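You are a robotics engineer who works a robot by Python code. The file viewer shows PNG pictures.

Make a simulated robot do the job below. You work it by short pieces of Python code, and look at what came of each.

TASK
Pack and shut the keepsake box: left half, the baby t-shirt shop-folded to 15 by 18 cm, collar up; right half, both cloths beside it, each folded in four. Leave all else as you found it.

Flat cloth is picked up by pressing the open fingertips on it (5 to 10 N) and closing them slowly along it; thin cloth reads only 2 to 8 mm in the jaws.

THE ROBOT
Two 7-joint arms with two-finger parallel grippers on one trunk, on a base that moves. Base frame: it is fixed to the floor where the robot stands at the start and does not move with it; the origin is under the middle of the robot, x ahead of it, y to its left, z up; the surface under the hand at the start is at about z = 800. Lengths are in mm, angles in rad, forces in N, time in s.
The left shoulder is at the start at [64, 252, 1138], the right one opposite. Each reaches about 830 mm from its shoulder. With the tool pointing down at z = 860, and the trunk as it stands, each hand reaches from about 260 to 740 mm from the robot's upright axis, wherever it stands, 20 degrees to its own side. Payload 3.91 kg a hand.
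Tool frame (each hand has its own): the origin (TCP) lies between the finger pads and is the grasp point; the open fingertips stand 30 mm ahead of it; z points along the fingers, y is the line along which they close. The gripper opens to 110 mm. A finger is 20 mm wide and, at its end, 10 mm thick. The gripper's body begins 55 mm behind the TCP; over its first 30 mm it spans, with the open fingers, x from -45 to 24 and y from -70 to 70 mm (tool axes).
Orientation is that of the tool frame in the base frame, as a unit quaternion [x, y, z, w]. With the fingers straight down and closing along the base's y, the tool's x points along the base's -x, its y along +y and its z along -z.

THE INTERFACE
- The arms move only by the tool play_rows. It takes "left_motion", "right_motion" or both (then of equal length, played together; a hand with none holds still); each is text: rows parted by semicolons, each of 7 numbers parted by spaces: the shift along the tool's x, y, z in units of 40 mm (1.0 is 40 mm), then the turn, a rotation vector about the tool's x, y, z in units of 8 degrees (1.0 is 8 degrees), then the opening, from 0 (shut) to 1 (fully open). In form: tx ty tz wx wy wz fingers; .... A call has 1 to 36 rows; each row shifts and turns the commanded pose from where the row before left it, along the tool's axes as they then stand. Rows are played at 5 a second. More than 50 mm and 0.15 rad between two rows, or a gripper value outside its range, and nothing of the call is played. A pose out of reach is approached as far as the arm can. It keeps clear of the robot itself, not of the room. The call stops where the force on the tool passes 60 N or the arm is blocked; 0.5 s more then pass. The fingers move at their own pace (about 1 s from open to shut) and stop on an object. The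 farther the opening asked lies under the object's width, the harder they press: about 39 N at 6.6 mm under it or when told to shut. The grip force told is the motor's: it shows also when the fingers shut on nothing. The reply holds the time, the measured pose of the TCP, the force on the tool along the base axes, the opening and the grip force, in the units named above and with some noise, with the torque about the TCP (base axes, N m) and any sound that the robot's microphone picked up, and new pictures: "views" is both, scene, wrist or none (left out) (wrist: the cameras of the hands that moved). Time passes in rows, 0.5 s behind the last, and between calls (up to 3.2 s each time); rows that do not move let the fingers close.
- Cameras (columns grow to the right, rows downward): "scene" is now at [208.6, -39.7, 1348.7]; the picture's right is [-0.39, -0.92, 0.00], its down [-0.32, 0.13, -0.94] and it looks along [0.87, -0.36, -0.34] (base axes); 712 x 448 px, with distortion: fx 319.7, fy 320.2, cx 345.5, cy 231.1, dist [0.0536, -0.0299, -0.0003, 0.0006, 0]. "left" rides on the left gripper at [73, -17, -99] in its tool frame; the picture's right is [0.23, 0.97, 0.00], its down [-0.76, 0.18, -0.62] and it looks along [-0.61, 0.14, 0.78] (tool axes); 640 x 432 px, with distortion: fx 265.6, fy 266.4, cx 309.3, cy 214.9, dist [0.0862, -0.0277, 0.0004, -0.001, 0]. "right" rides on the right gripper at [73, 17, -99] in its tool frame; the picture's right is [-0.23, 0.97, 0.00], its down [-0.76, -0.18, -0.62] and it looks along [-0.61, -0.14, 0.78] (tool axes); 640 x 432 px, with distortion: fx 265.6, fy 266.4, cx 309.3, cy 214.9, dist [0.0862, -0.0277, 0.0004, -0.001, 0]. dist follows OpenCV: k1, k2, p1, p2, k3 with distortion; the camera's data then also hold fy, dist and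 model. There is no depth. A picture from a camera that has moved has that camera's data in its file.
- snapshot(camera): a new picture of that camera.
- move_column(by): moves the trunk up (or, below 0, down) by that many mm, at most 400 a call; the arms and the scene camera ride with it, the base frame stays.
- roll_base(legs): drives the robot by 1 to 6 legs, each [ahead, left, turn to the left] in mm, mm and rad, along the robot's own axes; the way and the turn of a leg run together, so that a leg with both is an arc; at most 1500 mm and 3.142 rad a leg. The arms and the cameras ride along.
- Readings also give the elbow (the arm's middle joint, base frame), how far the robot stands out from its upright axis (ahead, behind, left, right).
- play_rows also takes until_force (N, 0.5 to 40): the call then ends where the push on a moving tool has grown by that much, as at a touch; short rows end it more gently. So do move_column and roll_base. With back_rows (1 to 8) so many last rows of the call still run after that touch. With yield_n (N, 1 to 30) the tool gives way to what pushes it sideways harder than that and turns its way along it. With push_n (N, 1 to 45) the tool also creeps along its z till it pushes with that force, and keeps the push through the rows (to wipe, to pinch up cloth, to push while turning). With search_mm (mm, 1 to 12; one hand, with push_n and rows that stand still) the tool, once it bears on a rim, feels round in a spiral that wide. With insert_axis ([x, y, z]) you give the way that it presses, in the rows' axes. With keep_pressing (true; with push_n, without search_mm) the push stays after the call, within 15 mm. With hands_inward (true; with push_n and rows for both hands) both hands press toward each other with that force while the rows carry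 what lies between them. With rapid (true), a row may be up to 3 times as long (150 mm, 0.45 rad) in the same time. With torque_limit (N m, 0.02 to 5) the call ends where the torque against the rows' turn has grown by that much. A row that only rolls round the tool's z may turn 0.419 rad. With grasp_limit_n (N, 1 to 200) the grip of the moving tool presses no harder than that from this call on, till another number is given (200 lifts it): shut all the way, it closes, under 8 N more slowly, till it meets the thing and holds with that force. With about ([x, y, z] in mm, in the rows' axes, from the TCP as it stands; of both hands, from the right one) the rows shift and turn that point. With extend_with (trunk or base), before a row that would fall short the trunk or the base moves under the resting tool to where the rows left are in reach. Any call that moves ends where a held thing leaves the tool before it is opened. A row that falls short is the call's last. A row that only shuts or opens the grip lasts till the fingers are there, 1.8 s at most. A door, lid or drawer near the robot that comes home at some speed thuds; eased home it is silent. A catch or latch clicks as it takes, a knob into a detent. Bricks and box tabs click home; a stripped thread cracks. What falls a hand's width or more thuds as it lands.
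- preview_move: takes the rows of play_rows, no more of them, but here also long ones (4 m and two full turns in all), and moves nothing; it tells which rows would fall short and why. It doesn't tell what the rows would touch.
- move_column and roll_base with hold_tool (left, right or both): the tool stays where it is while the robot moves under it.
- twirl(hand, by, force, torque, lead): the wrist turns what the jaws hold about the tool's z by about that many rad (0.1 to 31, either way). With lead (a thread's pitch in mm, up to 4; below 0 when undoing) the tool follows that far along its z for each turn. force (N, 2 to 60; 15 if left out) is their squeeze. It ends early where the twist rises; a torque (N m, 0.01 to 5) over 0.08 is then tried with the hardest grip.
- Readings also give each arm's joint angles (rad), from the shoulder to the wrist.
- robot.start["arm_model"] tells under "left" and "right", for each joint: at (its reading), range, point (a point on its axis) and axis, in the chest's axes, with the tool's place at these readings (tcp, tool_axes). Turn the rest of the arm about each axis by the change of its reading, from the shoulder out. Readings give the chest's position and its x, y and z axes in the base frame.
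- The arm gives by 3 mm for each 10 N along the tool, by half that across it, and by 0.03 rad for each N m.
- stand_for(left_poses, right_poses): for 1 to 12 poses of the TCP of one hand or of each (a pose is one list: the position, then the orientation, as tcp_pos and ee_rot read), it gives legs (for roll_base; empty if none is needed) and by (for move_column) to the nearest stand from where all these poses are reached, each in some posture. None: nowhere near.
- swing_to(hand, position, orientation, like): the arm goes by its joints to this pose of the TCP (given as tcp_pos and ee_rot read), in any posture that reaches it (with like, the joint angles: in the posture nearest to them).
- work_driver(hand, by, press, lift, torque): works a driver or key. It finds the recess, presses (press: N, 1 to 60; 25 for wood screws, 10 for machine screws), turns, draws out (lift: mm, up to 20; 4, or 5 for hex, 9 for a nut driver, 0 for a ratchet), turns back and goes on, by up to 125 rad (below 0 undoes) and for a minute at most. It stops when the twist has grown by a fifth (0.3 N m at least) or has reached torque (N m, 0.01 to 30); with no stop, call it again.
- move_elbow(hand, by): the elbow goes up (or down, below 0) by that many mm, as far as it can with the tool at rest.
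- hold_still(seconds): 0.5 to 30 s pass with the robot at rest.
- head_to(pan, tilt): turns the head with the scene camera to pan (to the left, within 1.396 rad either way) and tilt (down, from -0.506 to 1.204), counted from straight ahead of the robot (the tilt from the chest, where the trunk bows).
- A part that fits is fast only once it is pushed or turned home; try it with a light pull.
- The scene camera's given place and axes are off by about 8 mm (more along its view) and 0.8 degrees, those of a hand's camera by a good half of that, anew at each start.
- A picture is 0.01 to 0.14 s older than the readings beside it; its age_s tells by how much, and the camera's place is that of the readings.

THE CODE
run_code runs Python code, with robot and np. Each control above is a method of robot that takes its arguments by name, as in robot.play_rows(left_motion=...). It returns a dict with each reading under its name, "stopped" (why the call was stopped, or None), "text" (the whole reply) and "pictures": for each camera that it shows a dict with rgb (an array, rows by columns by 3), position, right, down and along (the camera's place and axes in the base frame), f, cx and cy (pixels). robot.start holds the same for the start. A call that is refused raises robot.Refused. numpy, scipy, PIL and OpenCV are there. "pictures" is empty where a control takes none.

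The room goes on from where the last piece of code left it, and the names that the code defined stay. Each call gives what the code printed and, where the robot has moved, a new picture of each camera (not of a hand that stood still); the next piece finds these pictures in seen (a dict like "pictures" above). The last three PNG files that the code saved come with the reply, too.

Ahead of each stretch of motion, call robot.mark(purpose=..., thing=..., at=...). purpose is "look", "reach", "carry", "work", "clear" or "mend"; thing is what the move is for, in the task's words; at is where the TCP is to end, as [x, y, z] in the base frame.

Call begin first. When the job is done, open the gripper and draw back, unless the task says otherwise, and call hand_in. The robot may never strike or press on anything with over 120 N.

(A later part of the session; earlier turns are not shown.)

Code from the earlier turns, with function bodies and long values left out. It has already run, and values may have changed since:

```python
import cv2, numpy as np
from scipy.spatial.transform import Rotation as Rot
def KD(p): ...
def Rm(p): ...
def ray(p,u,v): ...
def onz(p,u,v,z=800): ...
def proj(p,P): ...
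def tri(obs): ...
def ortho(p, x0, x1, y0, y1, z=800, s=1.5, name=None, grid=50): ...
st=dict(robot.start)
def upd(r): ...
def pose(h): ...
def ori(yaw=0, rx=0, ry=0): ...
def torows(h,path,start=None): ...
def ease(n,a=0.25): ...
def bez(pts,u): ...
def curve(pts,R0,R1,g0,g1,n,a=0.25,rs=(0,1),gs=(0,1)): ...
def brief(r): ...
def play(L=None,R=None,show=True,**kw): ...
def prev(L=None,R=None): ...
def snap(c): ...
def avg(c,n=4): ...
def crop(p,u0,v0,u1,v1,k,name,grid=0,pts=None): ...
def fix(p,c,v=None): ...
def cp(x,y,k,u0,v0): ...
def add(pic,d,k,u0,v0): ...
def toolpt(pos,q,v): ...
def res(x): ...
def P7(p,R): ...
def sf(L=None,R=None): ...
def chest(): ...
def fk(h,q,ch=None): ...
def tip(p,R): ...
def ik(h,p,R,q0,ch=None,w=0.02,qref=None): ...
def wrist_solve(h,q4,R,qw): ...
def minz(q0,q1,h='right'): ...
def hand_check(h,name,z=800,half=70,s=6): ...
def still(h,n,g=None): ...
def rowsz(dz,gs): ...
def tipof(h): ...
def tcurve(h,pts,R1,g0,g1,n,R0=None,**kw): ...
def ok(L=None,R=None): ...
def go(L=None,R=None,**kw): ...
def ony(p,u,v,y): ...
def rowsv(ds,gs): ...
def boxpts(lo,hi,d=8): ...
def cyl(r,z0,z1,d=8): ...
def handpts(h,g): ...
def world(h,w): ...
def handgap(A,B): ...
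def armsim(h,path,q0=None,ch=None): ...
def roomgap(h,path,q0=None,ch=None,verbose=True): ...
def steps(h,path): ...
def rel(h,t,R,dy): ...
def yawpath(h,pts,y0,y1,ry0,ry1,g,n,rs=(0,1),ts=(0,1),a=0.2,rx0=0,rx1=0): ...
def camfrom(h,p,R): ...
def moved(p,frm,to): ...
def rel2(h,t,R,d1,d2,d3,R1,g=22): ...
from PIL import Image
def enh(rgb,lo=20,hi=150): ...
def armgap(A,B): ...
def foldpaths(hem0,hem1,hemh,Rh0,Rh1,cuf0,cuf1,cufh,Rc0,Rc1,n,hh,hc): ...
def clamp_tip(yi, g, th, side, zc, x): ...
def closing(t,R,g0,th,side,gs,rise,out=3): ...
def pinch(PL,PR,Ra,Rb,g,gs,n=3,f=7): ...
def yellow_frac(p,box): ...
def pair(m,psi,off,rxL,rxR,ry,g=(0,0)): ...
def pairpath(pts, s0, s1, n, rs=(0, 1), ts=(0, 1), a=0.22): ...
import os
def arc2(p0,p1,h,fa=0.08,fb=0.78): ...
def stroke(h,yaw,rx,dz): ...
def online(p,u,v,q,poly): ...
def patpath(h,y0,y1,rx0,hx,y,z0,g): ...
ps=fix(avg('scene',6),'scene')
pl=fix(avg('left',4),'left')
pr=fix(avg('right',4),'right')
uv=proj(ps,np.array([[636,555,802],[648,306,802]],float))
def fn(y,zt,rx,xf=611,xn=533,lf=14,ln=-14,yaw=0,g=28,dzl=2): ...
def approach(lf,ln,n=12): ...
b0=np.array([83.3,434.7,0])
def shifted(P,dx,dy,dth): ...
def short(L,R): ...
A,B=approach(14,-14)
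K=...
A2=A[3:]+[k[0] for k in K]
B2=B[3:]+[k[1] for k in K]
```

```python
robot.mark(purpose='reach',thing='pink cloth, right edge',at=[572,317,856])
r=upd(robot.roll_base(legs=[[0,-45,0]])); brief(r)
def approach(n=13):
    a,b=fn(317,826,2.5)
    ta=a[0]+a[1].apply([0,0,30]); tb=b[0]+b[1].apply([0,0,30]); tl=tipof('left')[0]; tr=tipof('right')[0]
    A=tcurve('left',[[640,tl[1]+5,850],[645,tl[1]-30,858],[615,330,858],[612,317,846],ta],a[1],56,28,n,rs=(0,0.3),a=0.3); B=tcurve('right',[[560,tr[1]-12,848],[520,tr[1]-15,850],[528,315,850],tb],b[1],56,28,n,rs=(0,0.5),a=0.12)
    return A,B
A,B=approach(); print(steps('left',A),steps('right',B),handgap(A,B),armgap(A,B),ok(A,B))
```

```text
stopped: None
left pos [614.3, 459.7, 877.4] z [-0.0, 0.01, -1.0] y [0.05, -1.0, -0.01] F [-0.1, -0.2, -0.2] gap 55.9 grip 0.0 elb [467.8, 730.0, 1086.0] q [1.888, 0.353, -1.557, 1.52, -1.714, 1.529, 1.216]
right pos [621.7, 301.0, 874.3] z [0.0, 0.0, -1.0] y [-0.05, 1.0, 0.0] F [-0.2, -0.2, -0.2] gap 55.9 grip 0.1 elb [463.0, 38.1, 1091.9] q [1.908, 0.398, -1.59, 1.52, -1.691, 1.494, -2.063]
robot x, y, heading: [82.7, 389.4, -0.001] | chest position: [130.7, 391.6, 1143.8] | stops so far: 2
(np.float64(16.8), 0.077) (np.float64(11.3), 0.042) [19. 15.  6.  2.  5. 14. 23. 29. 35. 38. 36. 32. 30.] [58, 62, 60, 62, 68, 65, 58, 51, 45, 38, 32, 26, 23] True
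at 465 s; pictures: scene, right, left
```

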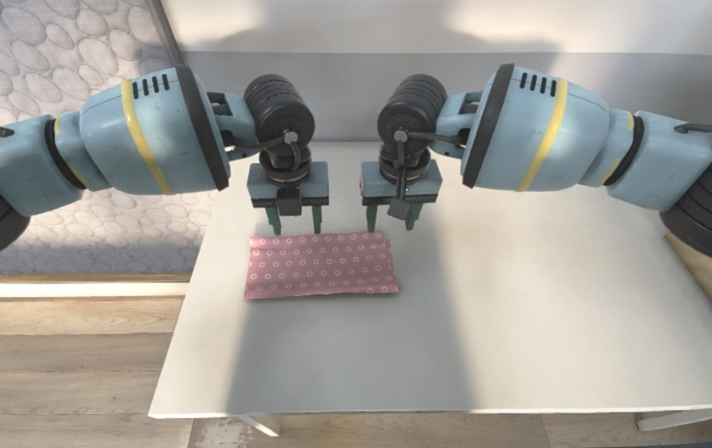

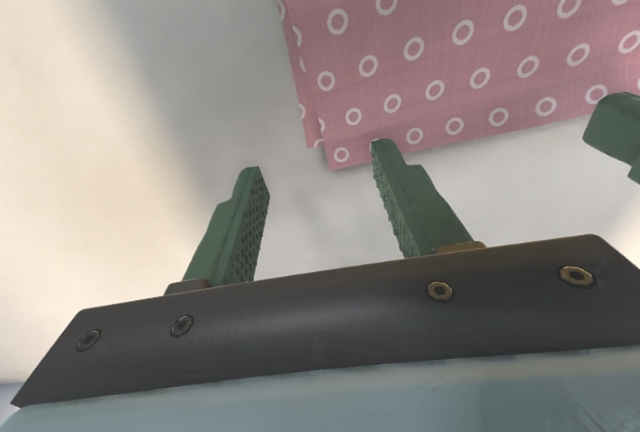

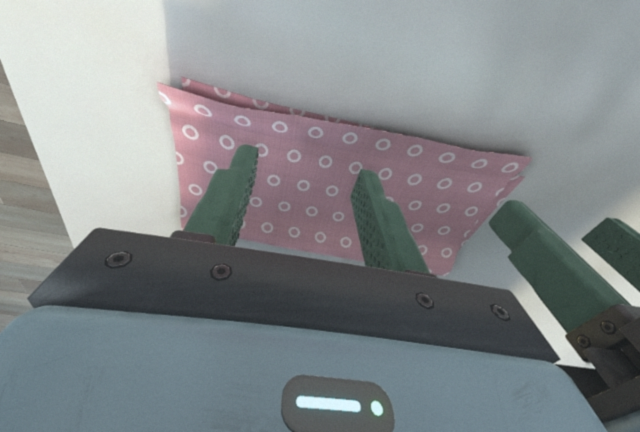

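```python
def sm(u,a,b):
    t=np.clip((u-a)/(b-a),0,1); return t*t*(3-2*t)
def blend(h,t1,R1,g1,n,wx,wy,wz,wr,bump=(0,0,0)):
    t0,R0=tipof(h); g0=st[h+'_finger_gap']; rv=(R0.inv()*R1).as_rotvec(); out=[]
    for i in range(1,n+1):
        u=i/n; f=np.array([sm(u,*wx),sm(u,*wy),sm(u,*wz)]); Q=R0*Rot.from_rotvec(rv*sm(u,*wr))
        out.append((tip(t0+(np.array(t1)-t0)*f+np.array(bump)*np.sin(np.pi*u)**2,Q),Q,g0+(g1-g0)*min(1,u*1.6)))
    return out
a,b=fn(317,826,2.5); ta=a[0]+a[1].apply([0,0,30]); tb=b[0]+b[1].apply([0,0,30])
A=blend('left',ta,a[1],28,12,(0,1),(0.2,1),(0.5,1),(0,0.55),bump=(8,0,0)); B=blend('right',tb,b[1],28,12,(0,0.6),(0.4,1),(0.4,1),(0,0.55))
print(steps('left',A),steps('right',B),handgap(A,B),armgap(A,B))
if handgap(A,B).min()>=14:
    r=go(A,B)
    hand_check('left','hl.png',z=801,half=60,s=6); hand_check('right','hr.png',z=802,half=60,s=6)
    I=Image.new('RGB',(1440,720)); I.paste(Image.open('hl.png'),(0,0)); I.paste(Image.open('hr.png'),(720,0)); I.save('hh.png'); os.remove('hl.png'); os.remove('hr.png')
```

```text
(np.float64(22.5), 0.057) (np.float64(20.0), 0.057) [18. 18. 16.  7. 16. 34. 40. 38. 35. 33. 31. 30.] [56, 60, 67, 73, 85, 83, 71, 57, 46, 36, 27, 23]
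at 465 s; pictures: none, as the robot has not moved
```

```python
A=blend('left',ta,a[1],28,12,(0,1),(0.28,1),(0.5,1),(0,0.5),bump=(8,0,0)); B=blend('right',tb,b[1],28,12,(0,0.52),(0.4,1),(0.4,1),(0,0.5))
print(steps('left',A),steps('right',B),handgap(A,B),armgap(A,B))
if handgap(A,B).min()>=14:
    r=go(A,B)
    hand_check('left','hl.png',z=801,half=60,s=6); hand_check('right','hr.png',z=802,half=60,s=6)
    I=Image.new('RGB',(1440,720)); I.paste(Image.open('hl.png'),(0,0)); I.paste(Image.open('hr.png'),(720,0)); I.save('hh.png'); os.remove('hl.png'); os.remove('hr.png')
```

```text
(np.float64(25.0), 0.061) (np.float64(22.6), 0.061) [18. 17. 17. 16. 30. 41. 40. 38. 35. 33. 31. 30.] [56, 63, 71, 87, 103, 96, 79, 62, 48, 37, 28, 23]
stopped: None
left pos [618.1, 315.5, 857.1] z [-0.24, 0.05, -0.97] y [-0.01, -1.0, -0.04] F [0.5, 0.5, 0.6] gap 27.0 grip 0.1 elb [460.0, 536.0, 1077.1] q [1.857, -0.236, -1.559, 0.696, -1.56, 1.649, 0.93]
right pos [525.7, 315.7, 854.5] z [0.24, 0.04, -0.97] y [-0.01, 1.0, 0.04] F [-0.1, -0.1, 0.4] gap 27.0 grip 0.1 elb [445.9, 3.1, 1073.1] q [1.847, 0.51, -1.667, 2.051, -2.056, 1.438, -1.564]
left joints allow a turn about the tool's z of: [3.84, -2.094] | right joints allow a turn about the tool's z of: [5.061, -1.571] | robot x, y, heading: [82.7, 389.2, -0.001] | chest position: [130.7, 391.9, 1143.8] | stops so far: 2
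at 468 s; pictures: scene, right, left, hh.png
```

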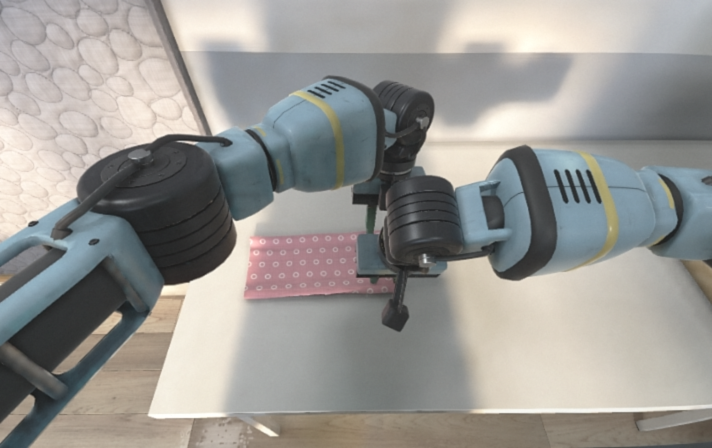

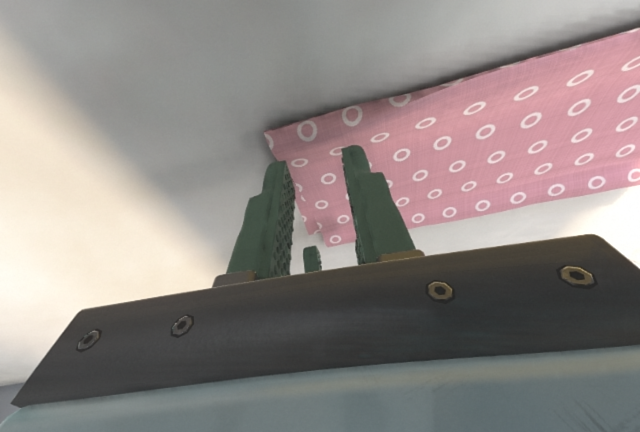

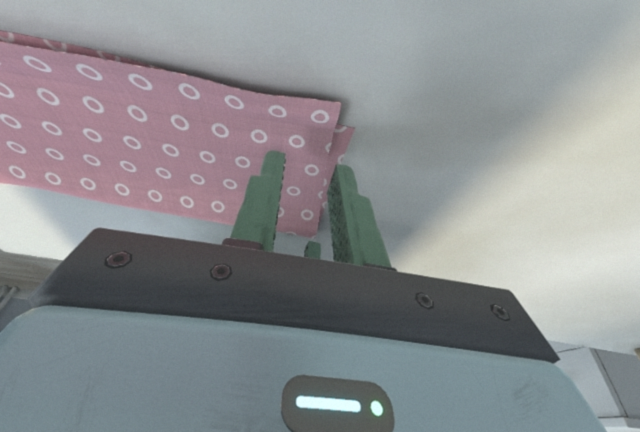

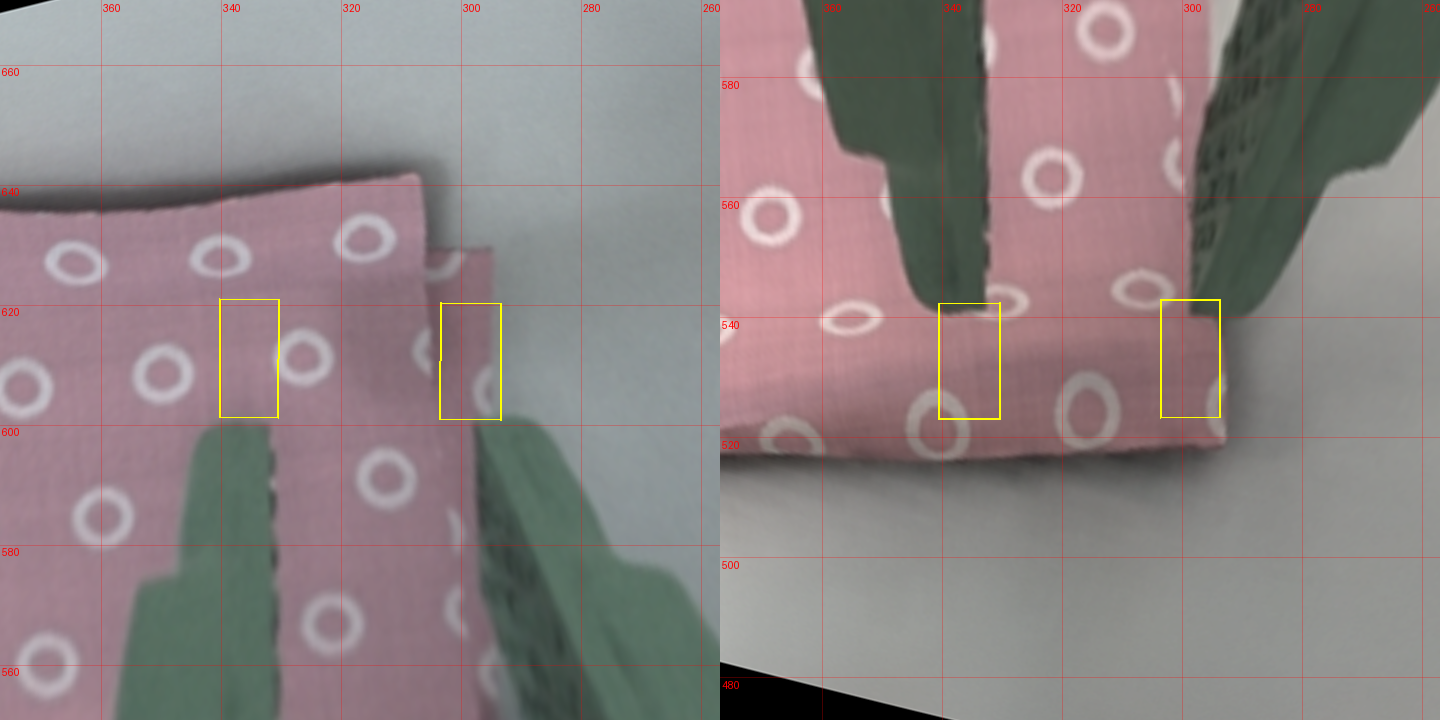

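```python
Ra=a[1]; Rb=b[1]
PL=np.array([611,316.4,804.5]); PR=np.array([533,316.6,802.8])
A=tcurve('left',[PL-7*Ra.apply([0,0,1])],Ra,27,27,3); B=tcurve('right',[PR-7*Rb.apply([0,0,1])],Rb,27,27,3)
robot.mark(purpose='reach',thing='pink cloth, right edge (both layers)',at=[572,329,833])
go(A,B,show=False)
m=rowsz([3,2],[27]*4); upd(robot.play_rows(left_motion=m,right_motion=m,push_n=7)); print(tipof('left')[0].round(1),st['left_ft_force'],tipof('right')[0].round(1),st['right_ft_force'])
gs=[23,19,15,11,7,0,0,0]; ds=[2,2,2,2,2,2]
r=upd(robot.play_rows(left_motion=rowsv([(0,-d,0) for d in ds],gs),right_motion=rowsv([(0,d,0) for d in ds],gs),push_n=7))
for h in ('left','right'): print(h,tipof(h)[0].round(1),'gap',st[h+'_finger_gap'],'grip',st[h+'_grasp_force'],'F',st[h+'_ft_force'])
pl=fix(avg('left',3),'left'); pr=fix(avg('right',3),'right')
crop(pl,160,60,420,260,4,'c1.png'); crop(pr,220,80,480,280,4,'c2.png')
```

```text
[610.8 316.1 805.5] [0.1, 1.3, 8.0] [533.3 317.  802.9] [-1.4, -1.3, 9.5]
left [610.1 327.8 805.2] gap 2.7 grip 39.0 F [-0.3, -0.9, 6.9]
right [534.3 329.  802.6] gap 1.9 grip 39.7 F [0.5, -1.7, 6.4]
at 472 s; pictures: scene, right, left, c1.png, c2.png
```

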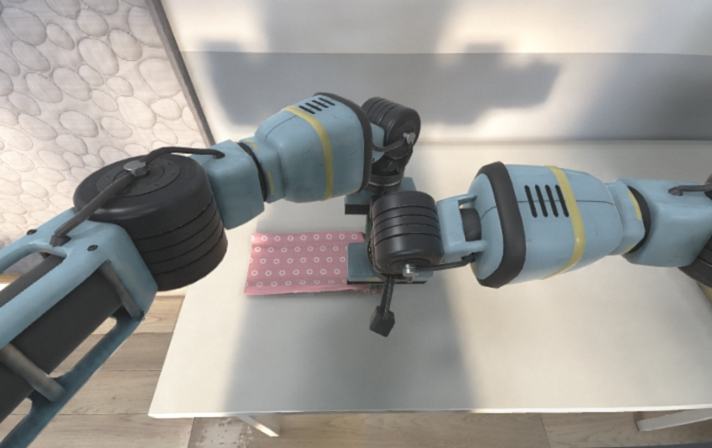

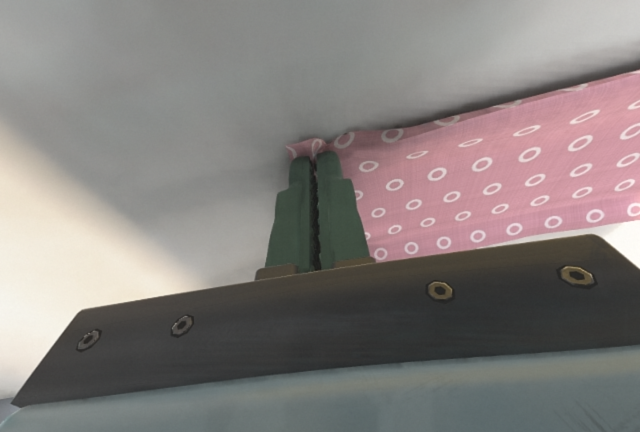

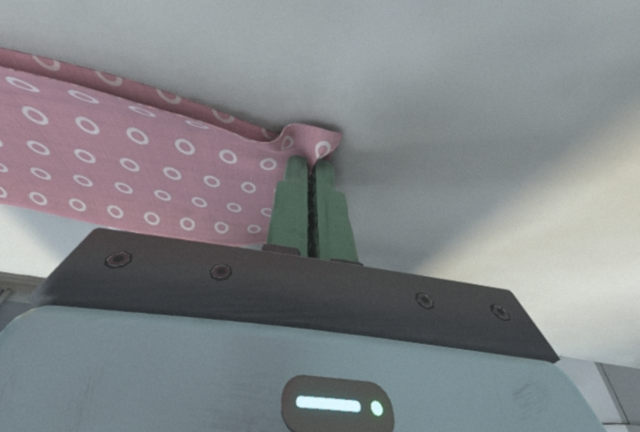

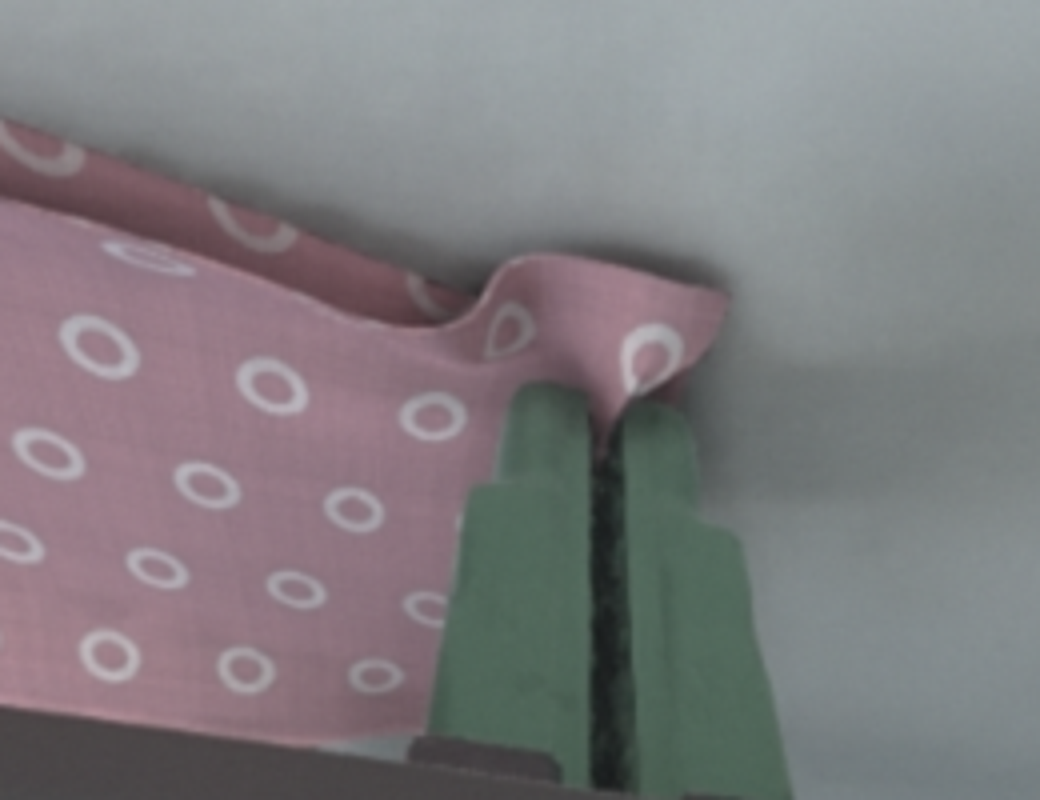

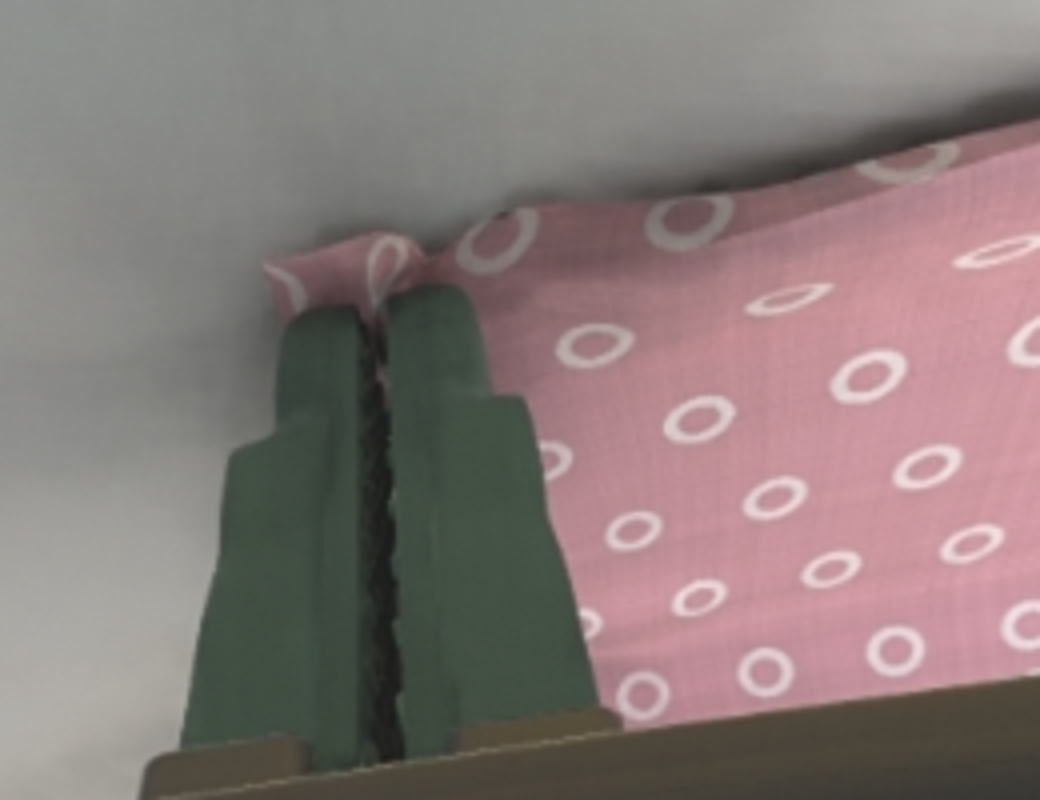

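```python
tl=tipof('left')[0]; tr=tipof('right')[0]
Ra2=ori(180,-15,14); Rb2=ori(0,-15,-14)
FA=tcurve('left',arc2(tl,[602.5,510,829],84,fa=0.05),Ra2,0,0,18); FB=tcurve('right',arc2(tr,[527,511,827],82,fa=0.05),Rb2,0,0,18)
print(steps('left',FA),steps('right',FB),handgap(FA,FB),armgap(FA,FB),ok(FA,FB))
print([(p+R.apply([0,0,30])).round().tolist() for p,R,g in FA])
robot.mark(purpose='work',thing='pink cloth, second fold',at=[565,518,857])
r=go(FA[:8],FB[:8])
pl=fix(avg('left',3),'left'); pr=fix(avg('right',3),'right')
crop(pl,100,60,460,280,3,'c1.png'); crop(pr,200,60,560,280,3,'c2.png')
```

```text
(np.float64(17.4), 0.02) (np.float64(17.4), 0.021) [29. 29. 29. 29. 29. 28. 27. 26. 25. 25. 24. 23. 22. 21. 21. 20. 20. 19.] [23, 25, 26, 28, 29, 30, 30, 30, 30, 29, 27, 25, 23, 20, 17, 15, 14, 13] True
[[610.0, 328.0, 811.0], [610.0, 330.0, 819.0], [610.0, 333.0, 830.0], [610.0, 339.0, 843.0], [609.0, 348.0, 856.0], [609.0, 361.0, 868.0], [608.0, 375.0, 876.0], [607.0, 391.0, 881.0], [607.0, 408.0, 884.0], [606.0, 424.0, 884.0], [605.0, 441.0, 881.0], [605.0, 457.0, 876.0], [604.0, 472.0, 869.0], [604.0, 486.0, 859.0], [603.0, 496.0, 850.0], [603.0, 503.0, 841.0], [603.0, 507.0, 834.0], [602.0, 510.0, 829.0]]
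stopped: None
left pos [614.3, 393.9, 908.1] z [-0.24, -0.09, -0.97] y [0.02, -1.0, 0.09] F [-2.0, 0.0, 0.3] gap 2.7 grip 39.0 elb [478.9, 661.0, 1087.9] q [1.89, 0.143, -1.459, 1.19, -1.485, 1.644, 1.059]
right pos [524.3, 395.0, 906.1] z [0.24, -0.09, -0.97] y [0.02, 1.0, -0.09] F [1.7, -0.2, -0.1] gap 1.9 grip 39.1 elb [478.1, 103.2, 1100.9] q [1.944, 0.197, -1.611, 1.864, -1.915, 1.656, -1.466]
left joints allow a turn about the tool's z of: [4.014, -1.92] | right joints allow a turn about the tool's z of: [4.538, -1.571] | robot x, y, heading: [82.7, 389.2, -0.001] | chest position: [130.8, 391.8, 1143.8] | stops so far: 2
at 474 s; pictures: scene, right, left, c1.png, c2.png
```

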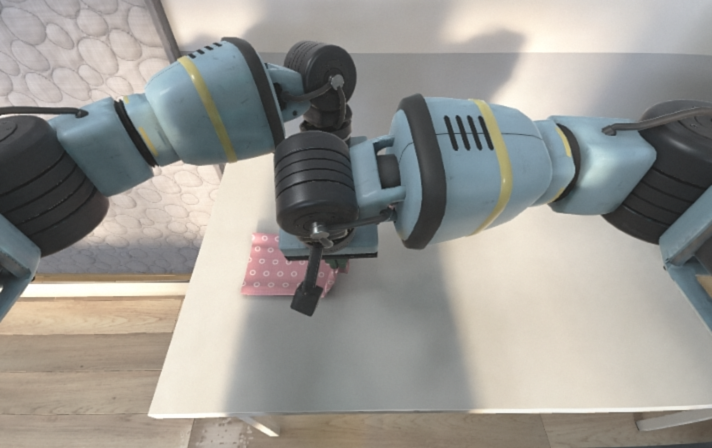

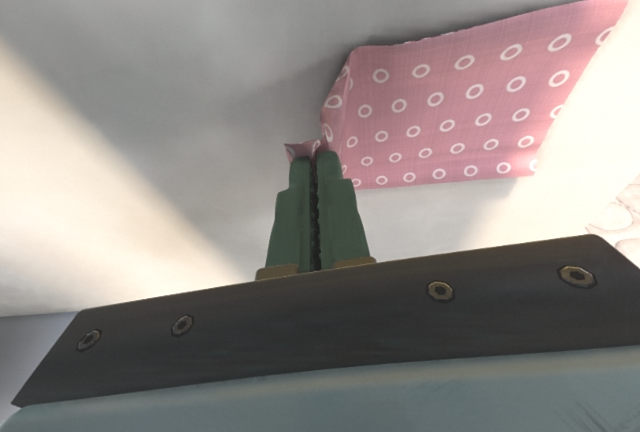

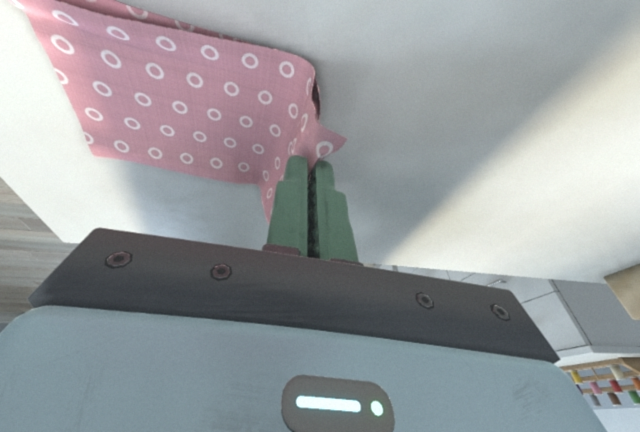

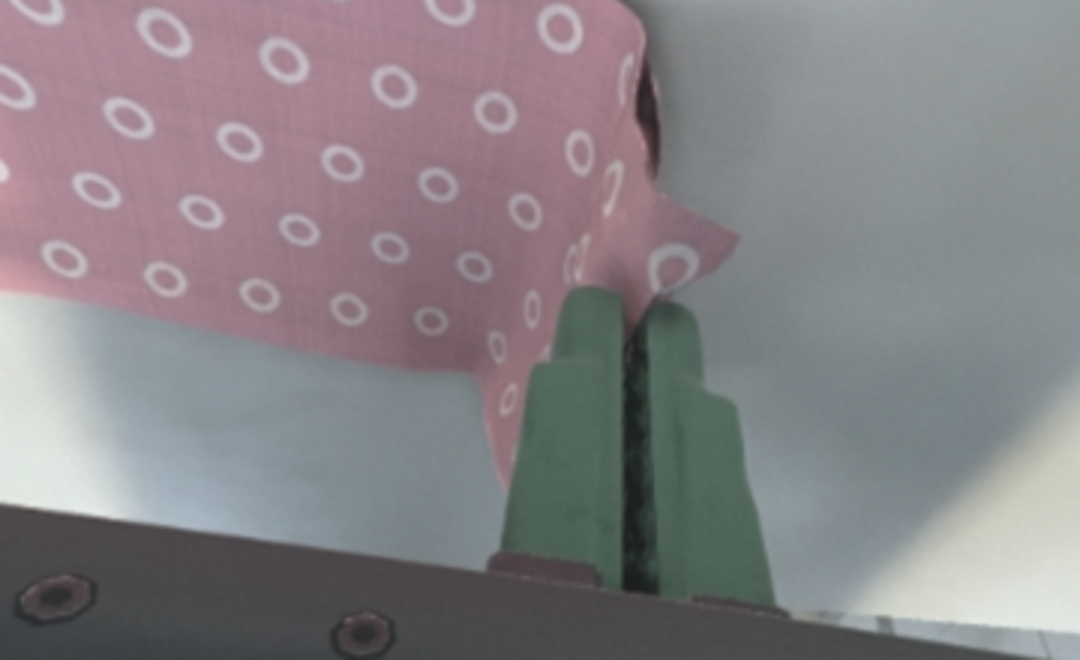

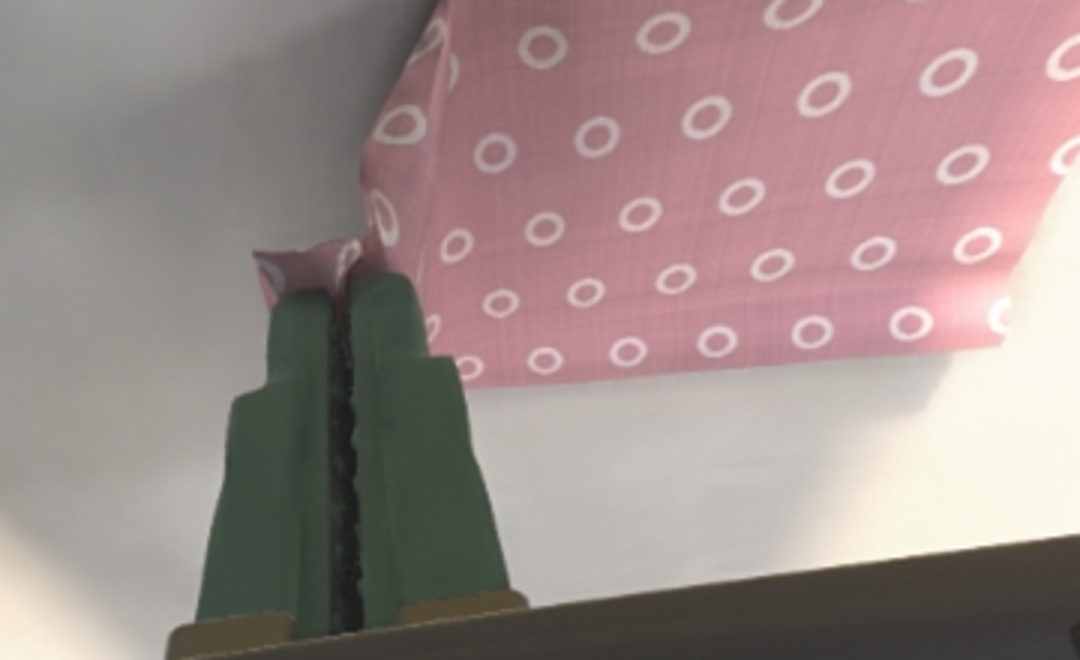

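```python
ps=fix(avg('scene',4),'scene')
ortho(pl,480,680,380,590,z=802,s=3.4,name='o1.png',grid=20); ortho(pr,480,680,380,590,z=802,s=3.4,name='o2.png',grid=20);ortho(ps,480,680,380,590,z=802,s=3.4,name='o3.png',grid=20)
I=Image.new('RGB',(2142,680)); [I.paste(Image.open(f'o{i+1}.png'),(714*i,0)) for i in range(3)]; I.save('hh.png'); [os.remove(f'o{i+1}.png') for i in range(3)]
print(tipof('left')[0],tipof('right')[0])
```

```text
[606.99 391.19 879.13] [531.6  392.34 877.12]
at 474 s; pictures: none, as the robot has not moved
```

```python
I.save('hh2.png')
```

```text
at 474 s; pictures: none, as the robot has not moved
```

```python
I.resize((1500,476),Image.LANCZOS).save('hh3.png'); print(os.getcwd())
```

```text
/workdir/runs/start0
at 474 s; pictures: hh3.png
```

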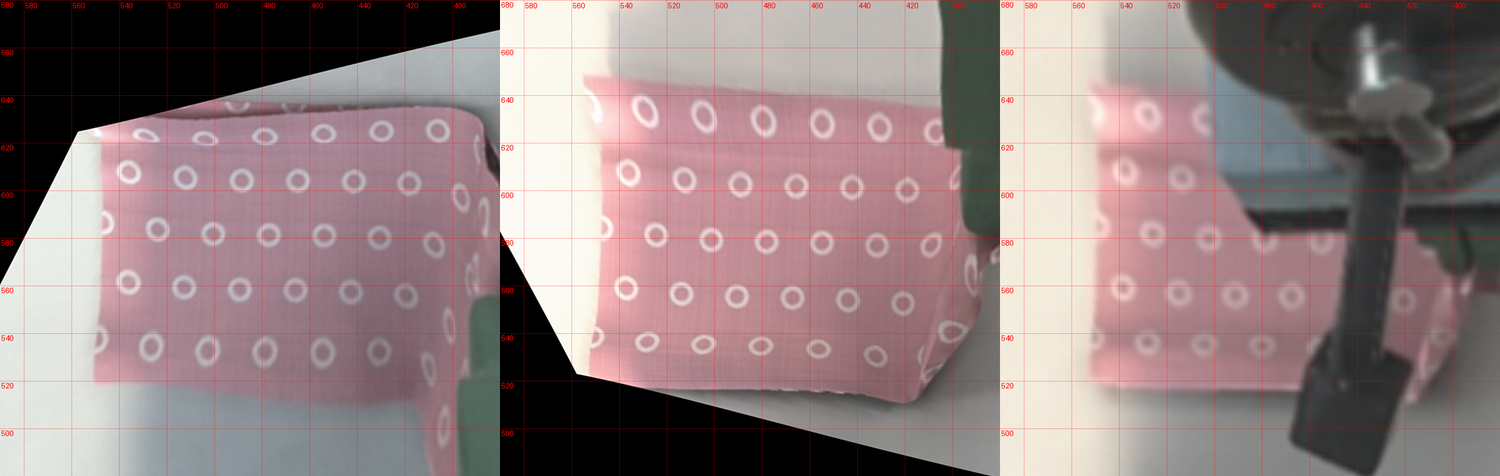

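```python
def adj(P,d,k0=8):
    out=[]; n=len(P)-k0
    for i,(p,R,g) in enumerate(P[k0:]): out.append((p+np.array(d)*min(1,(i+1)/(n-2)),R,g))
    return out
A=adj(FA,[4.5,1.5,0]); B=adj(FB,[5.5,3,0])
A=[(p+[-0.7,0,0],R,g) for p,R,g in A]
print(steps('left',A),steps('right',B),handgap(A,B),armgap(A,B))
r=go(A,B)
pl=fix(avg('left',3),'left'); pr=fix(avg('right',3),'right')
crop(pl,160,0,520,260,3,'c1.png'); crop(pr,120,0,480,260,3,'c2.png'); print(tipof('left')[0],tipof('right')[0])
```

```text
(np.float64(17.9), 0.023) (np.float64(17.8), 0.021) [25. 24. 23. 22. 21. 20. 19. 18. 18. 18.] [30, 28, 26, 24, 21, 17, 14, 12, 10, 9]
stopped: None
left pos [614.2, 520.1, 857.2] z [-0.23, -0.25, -0.94] y [0.06, -0.97, 0.24] F [-0.5, -0.8, -0.2] gap 2.7 grip 39.6 elb [439.8, 785.0, 1050.8] q [1.742, 0.525, -1.403, 1.419, -1.48, 1.504, 0.892]
right pos [525.2, 521.7, 854.0] z [0.23, -0.26, -0.94] y [0.06, 0.97, -0.25] F [0.5, -0.4, 0.3] gap 1.9 grip 38.7 elb [450.0, 266.1, 1071.0] q [1.841, -0.3, -1.686, 1.25, -1.97, 1.721, -1.546]
left joints allow a turn about the tool's z of: [3.84, -2.094] | right joints allow a turn about the tool's z of: [2.967, 0.0] | robot x, y, heading: [82.7, 389.2, -0.001] | chest position: [130.4, 391.7, 1144.8] | stops so far: 2
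[607.17 512.61 829.01] [532.11 513.96 825.85]
at 477 s; pictures: scene, right, left, c1.png, c2.png
```

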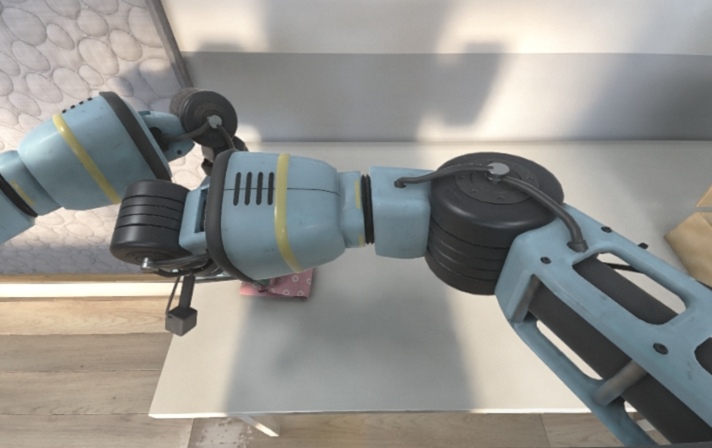

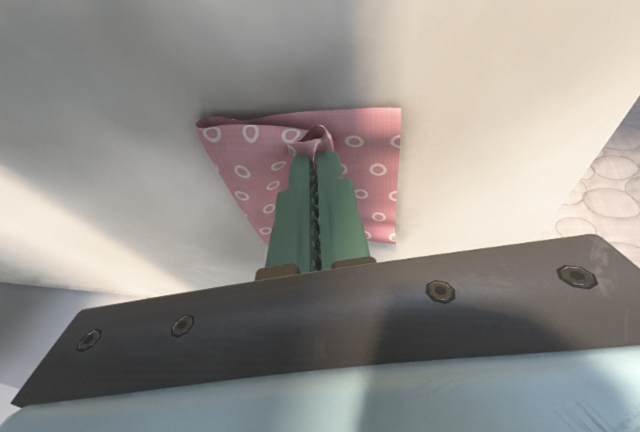

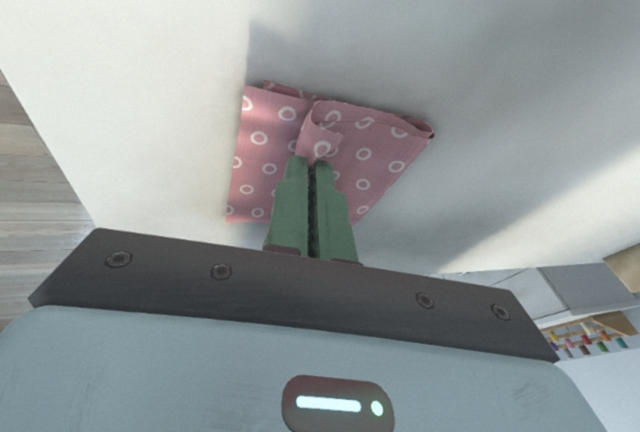

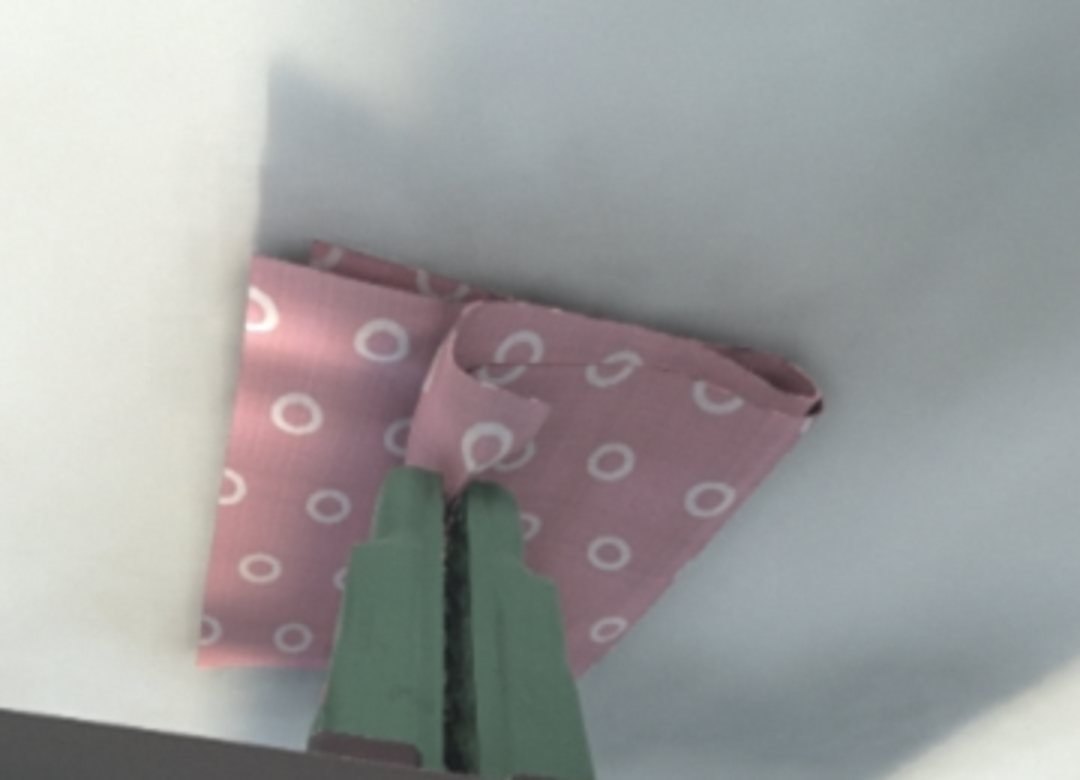

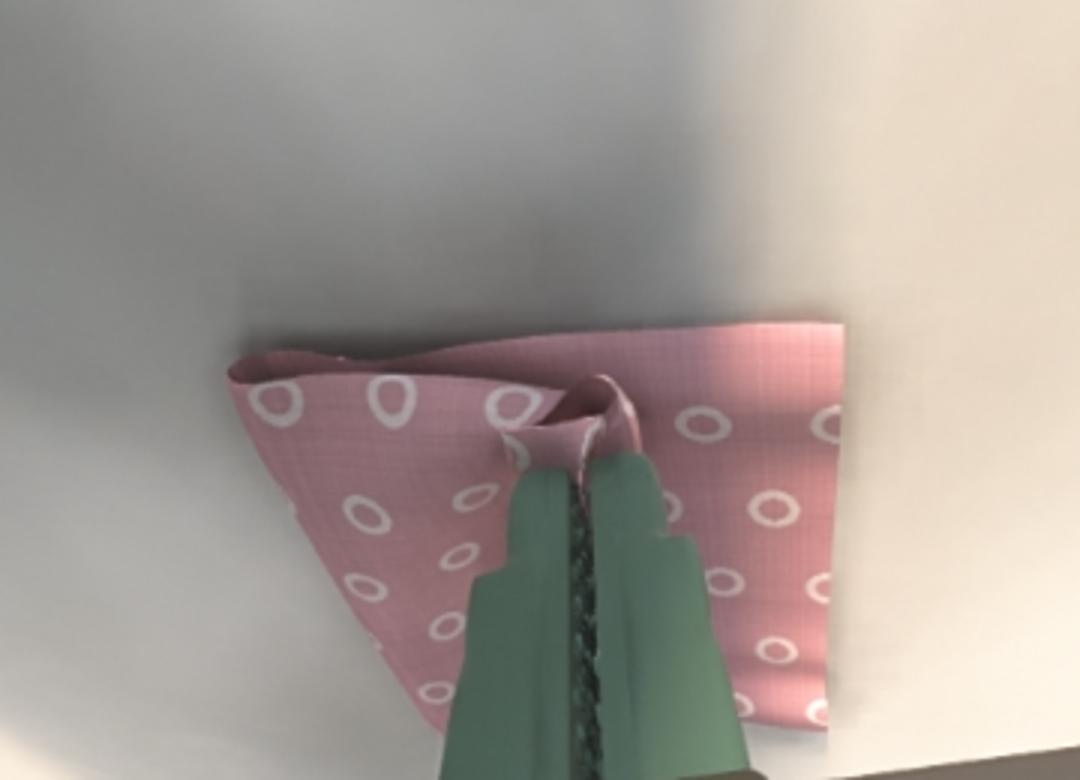

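```python
def side(imgs,name,w=1500):
    W=sum(i.size[0] for i in imgs); H=max(i.size[1] for i in imgs); I=Image.new('RGB',(W,H)); x=0
    for i in imgs: I.paste(i,(x,0)); x+=i.size[0]
    if W>w: I=I.resize((w,int(H*w/W)),Image.LANCZOS)
    I.save(name)
def oimg(p,x0,x1,y0,y1,z,s,grid=20):
    ortho(p,x0,x1,y0,y1,z=z,s=s,name='/tmp/_o.png',grid=grid); return Image.open('/tmp/_o.png').copy()
side([oimg(pl,490,670,400,580,806,4),oimg(pr,490,670,400,580,806,4)],'hh.png')
print('fold far',tri([(pl,434,135),(pr,265,244)]))
print('left near',tri([(pl,226,222),(pr,401,108)]))
print('left far',tri([(pl,244,85),(pr,396,243)]))
print('fold near',tri([(pl,354,226),(pr,197,124)]))
```

```text
fold far (array([632.34, 434.11, 814.31]), [0.10174964444328977, 0.10174964444333252])
left near (array([519.37, 553.6 , 800.71]), [1.3995929840530539, 1.3995929840531611])
left far (array([639.24, 548.77, 805.13]), [0.8522987285644728, 0.8522987285644976])
fold near (array([514.18, 433.84, 799.83]), [3.485727465667092, 3.485727465667311])
at 477 s; pictures: _o.png, hh.png
```

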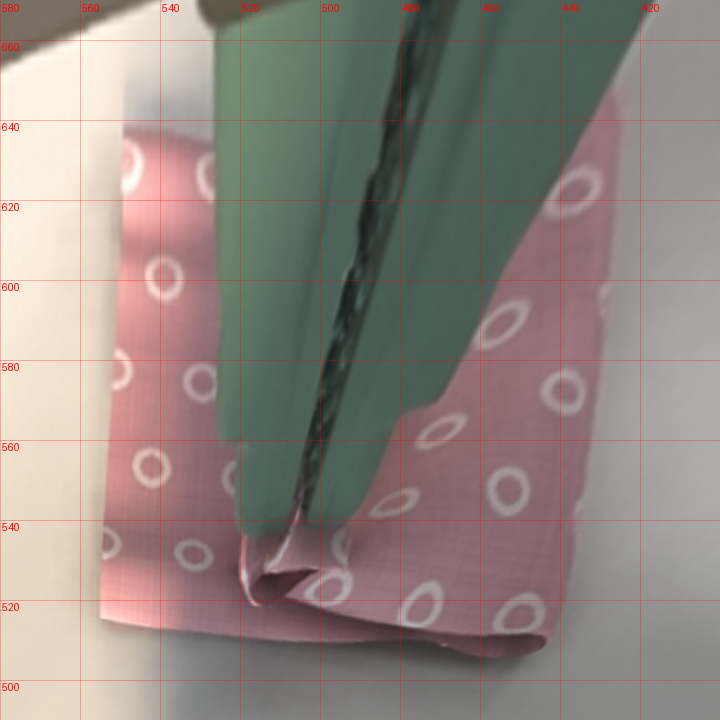

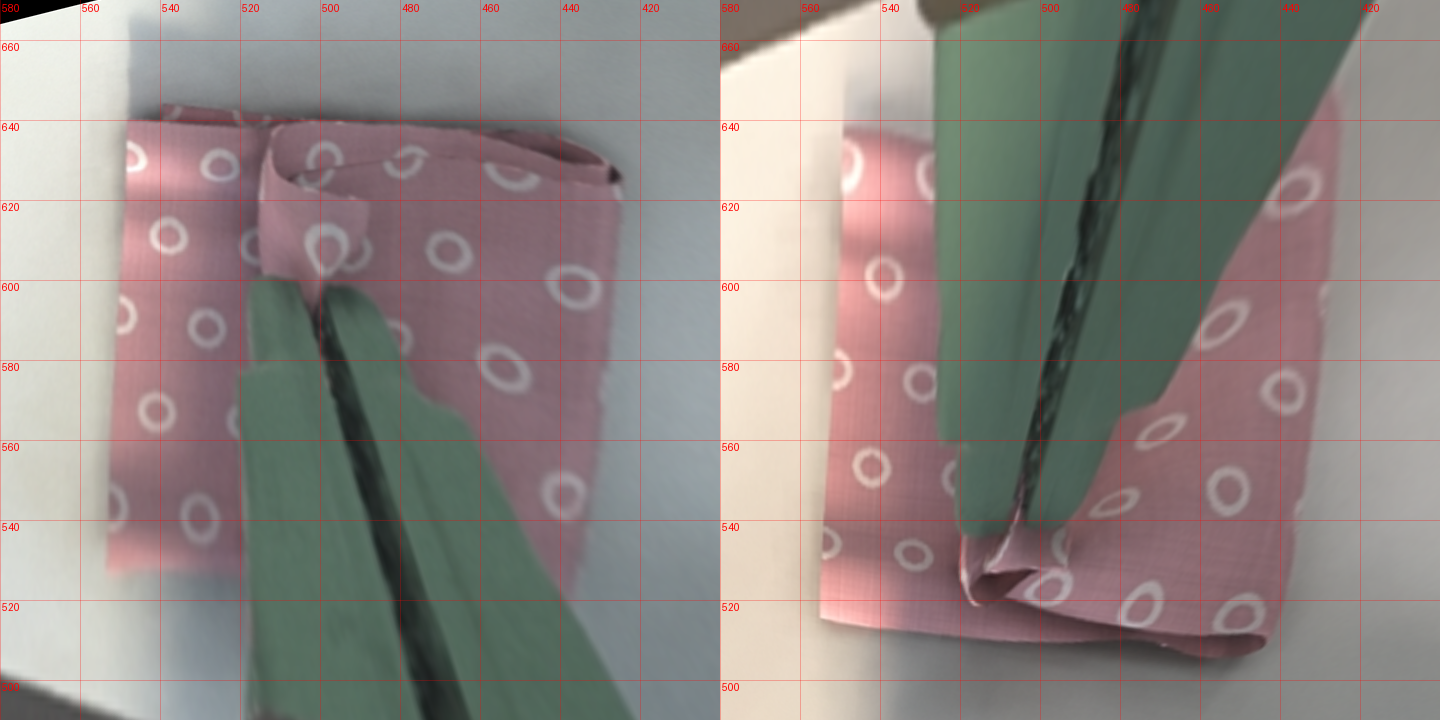

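```python
def stroke2(h,yaw,ry,dz,dy):
    t,R=tipof(h); x=t[0]; out=[]
    for y,z,rx in [(512,826,-13),(510,825,-10),(508,823,-6),(507,820,-2),(508,817.5,2),(513,816,4),(523,815.5,5),(536,815.5,5),(549,815.5,5),(559,814.5,5),(564,811,5),(565,807.7,5),(565,807.7,5),(565,807.7,5),(565,812,5),(564,824,5)]:
        Q=ori(yaw,rx,ry); k=np.clip((y-512)/40,0,1); out.append((tip([x,y+dy*k,z+dz],Q),Q,30))
    return out
A=stroke2('left',180,14,2.8,0); B=stroke2('right',0,-14,0,6)
Ra=ori(180-5,4,3); Rb=ori(-5,4,-19)
def cont(P,pts,R1,g1,n,**kw):
    p,R,g=P[-1]; t=p+R.apply([0,0,30]); return P+tcurve(None or 'left',[t]+pts,R1,g,g1,n,R0=R,**kw)
A=cont(A,[[608,562,870],[616,448,875],[618,447,848]],Ra,33,9,a=0.15); B=cont(B,[[532,568,868],[530,456,872],[530,455,845]],Rb,33,9,a=0.15)
print(steps('left',A),steps('right',B),handgap(A,B),armgap(A,B),ok(A,B))
```

```text
(np.float64(17.3), 0.07) (np.float64(17.1), 0.07) [20. 23. 25. 28. 28. 27. 26. 26. 26. 26. 26. 26. 26. 26. 26. 26. 26. 26. 27. 27. 28. 28. 29. 30. 31.] [13, 17, 20, 22, 24, 24, 22, 20, 17, 15, 15, 15, 15, 15, 15, 15, 15, 16, 19, 20, 21, 21, 22, 24, 25] True
at 477 s; pictures: scene
```

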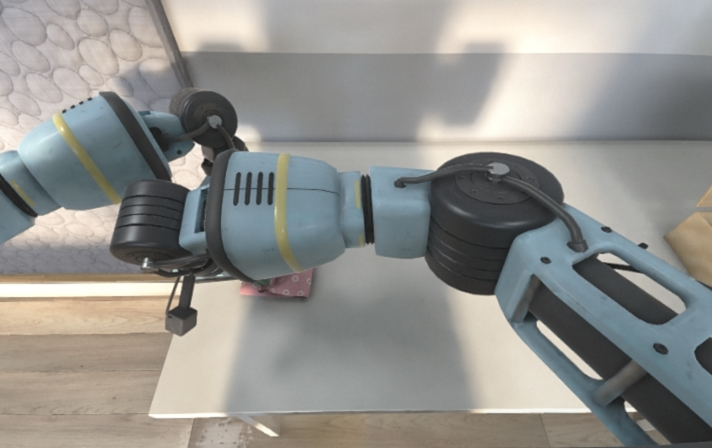

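```python
robot.mark(purpose='work',thing='pink cloth, smooth the second fold',at=[570,560,880])
r=go(A[:19],B[:19])
pl=fix(avg('left',3),'left'); pr=fix(avg('right',3),'right')
crop(pl,280,0,640,260,3,'c1.png',grid=20); crop(pr,20,60,380,300,3,'c2.png',grid=20); print(tipof('left')[0],tipof('right')[0])
```

```text
stopped: None
left pos [614.8, 532.7, 886.0] z [-0.18, 0.08, -0.98] y [-0.03, -1.0, -0.08] F [0.4, 1.0, 0.2] gap 29.7 grip 0.0 elb [458.0, 760.0, 1085.9] q [1.878, 0.447, -1.515, 1.447, -1.606, 1.703, 0.977]
right pos [523.8, 539.2, 883.1] z [0.27, 0.08, -0.96] y [0.0, 1.0, 0.09] F [-0.2, 0.0, 0.4] gap 30.0 grip 0.1 elb [467.1, 214.0, 1071.9] q [1.845, -0.138, -1.588, 1.508, -2.039, 1.504, -1.47]
left joints allow a turn about the tool's z of: [3.84, -1.92] | right joints allow a turn about the tool's z of: [3.665, -1.571] | robot x, y, heading: [82.7, 389.1, -0.001] | chest position: [130.4, 391.6, 1144.7] | stops so far: 2
[609.4  535.1  856.59] [531.78 541.75 854.29]
at 481 s; pictures: scene, right, left, c1.png, c2.png
```

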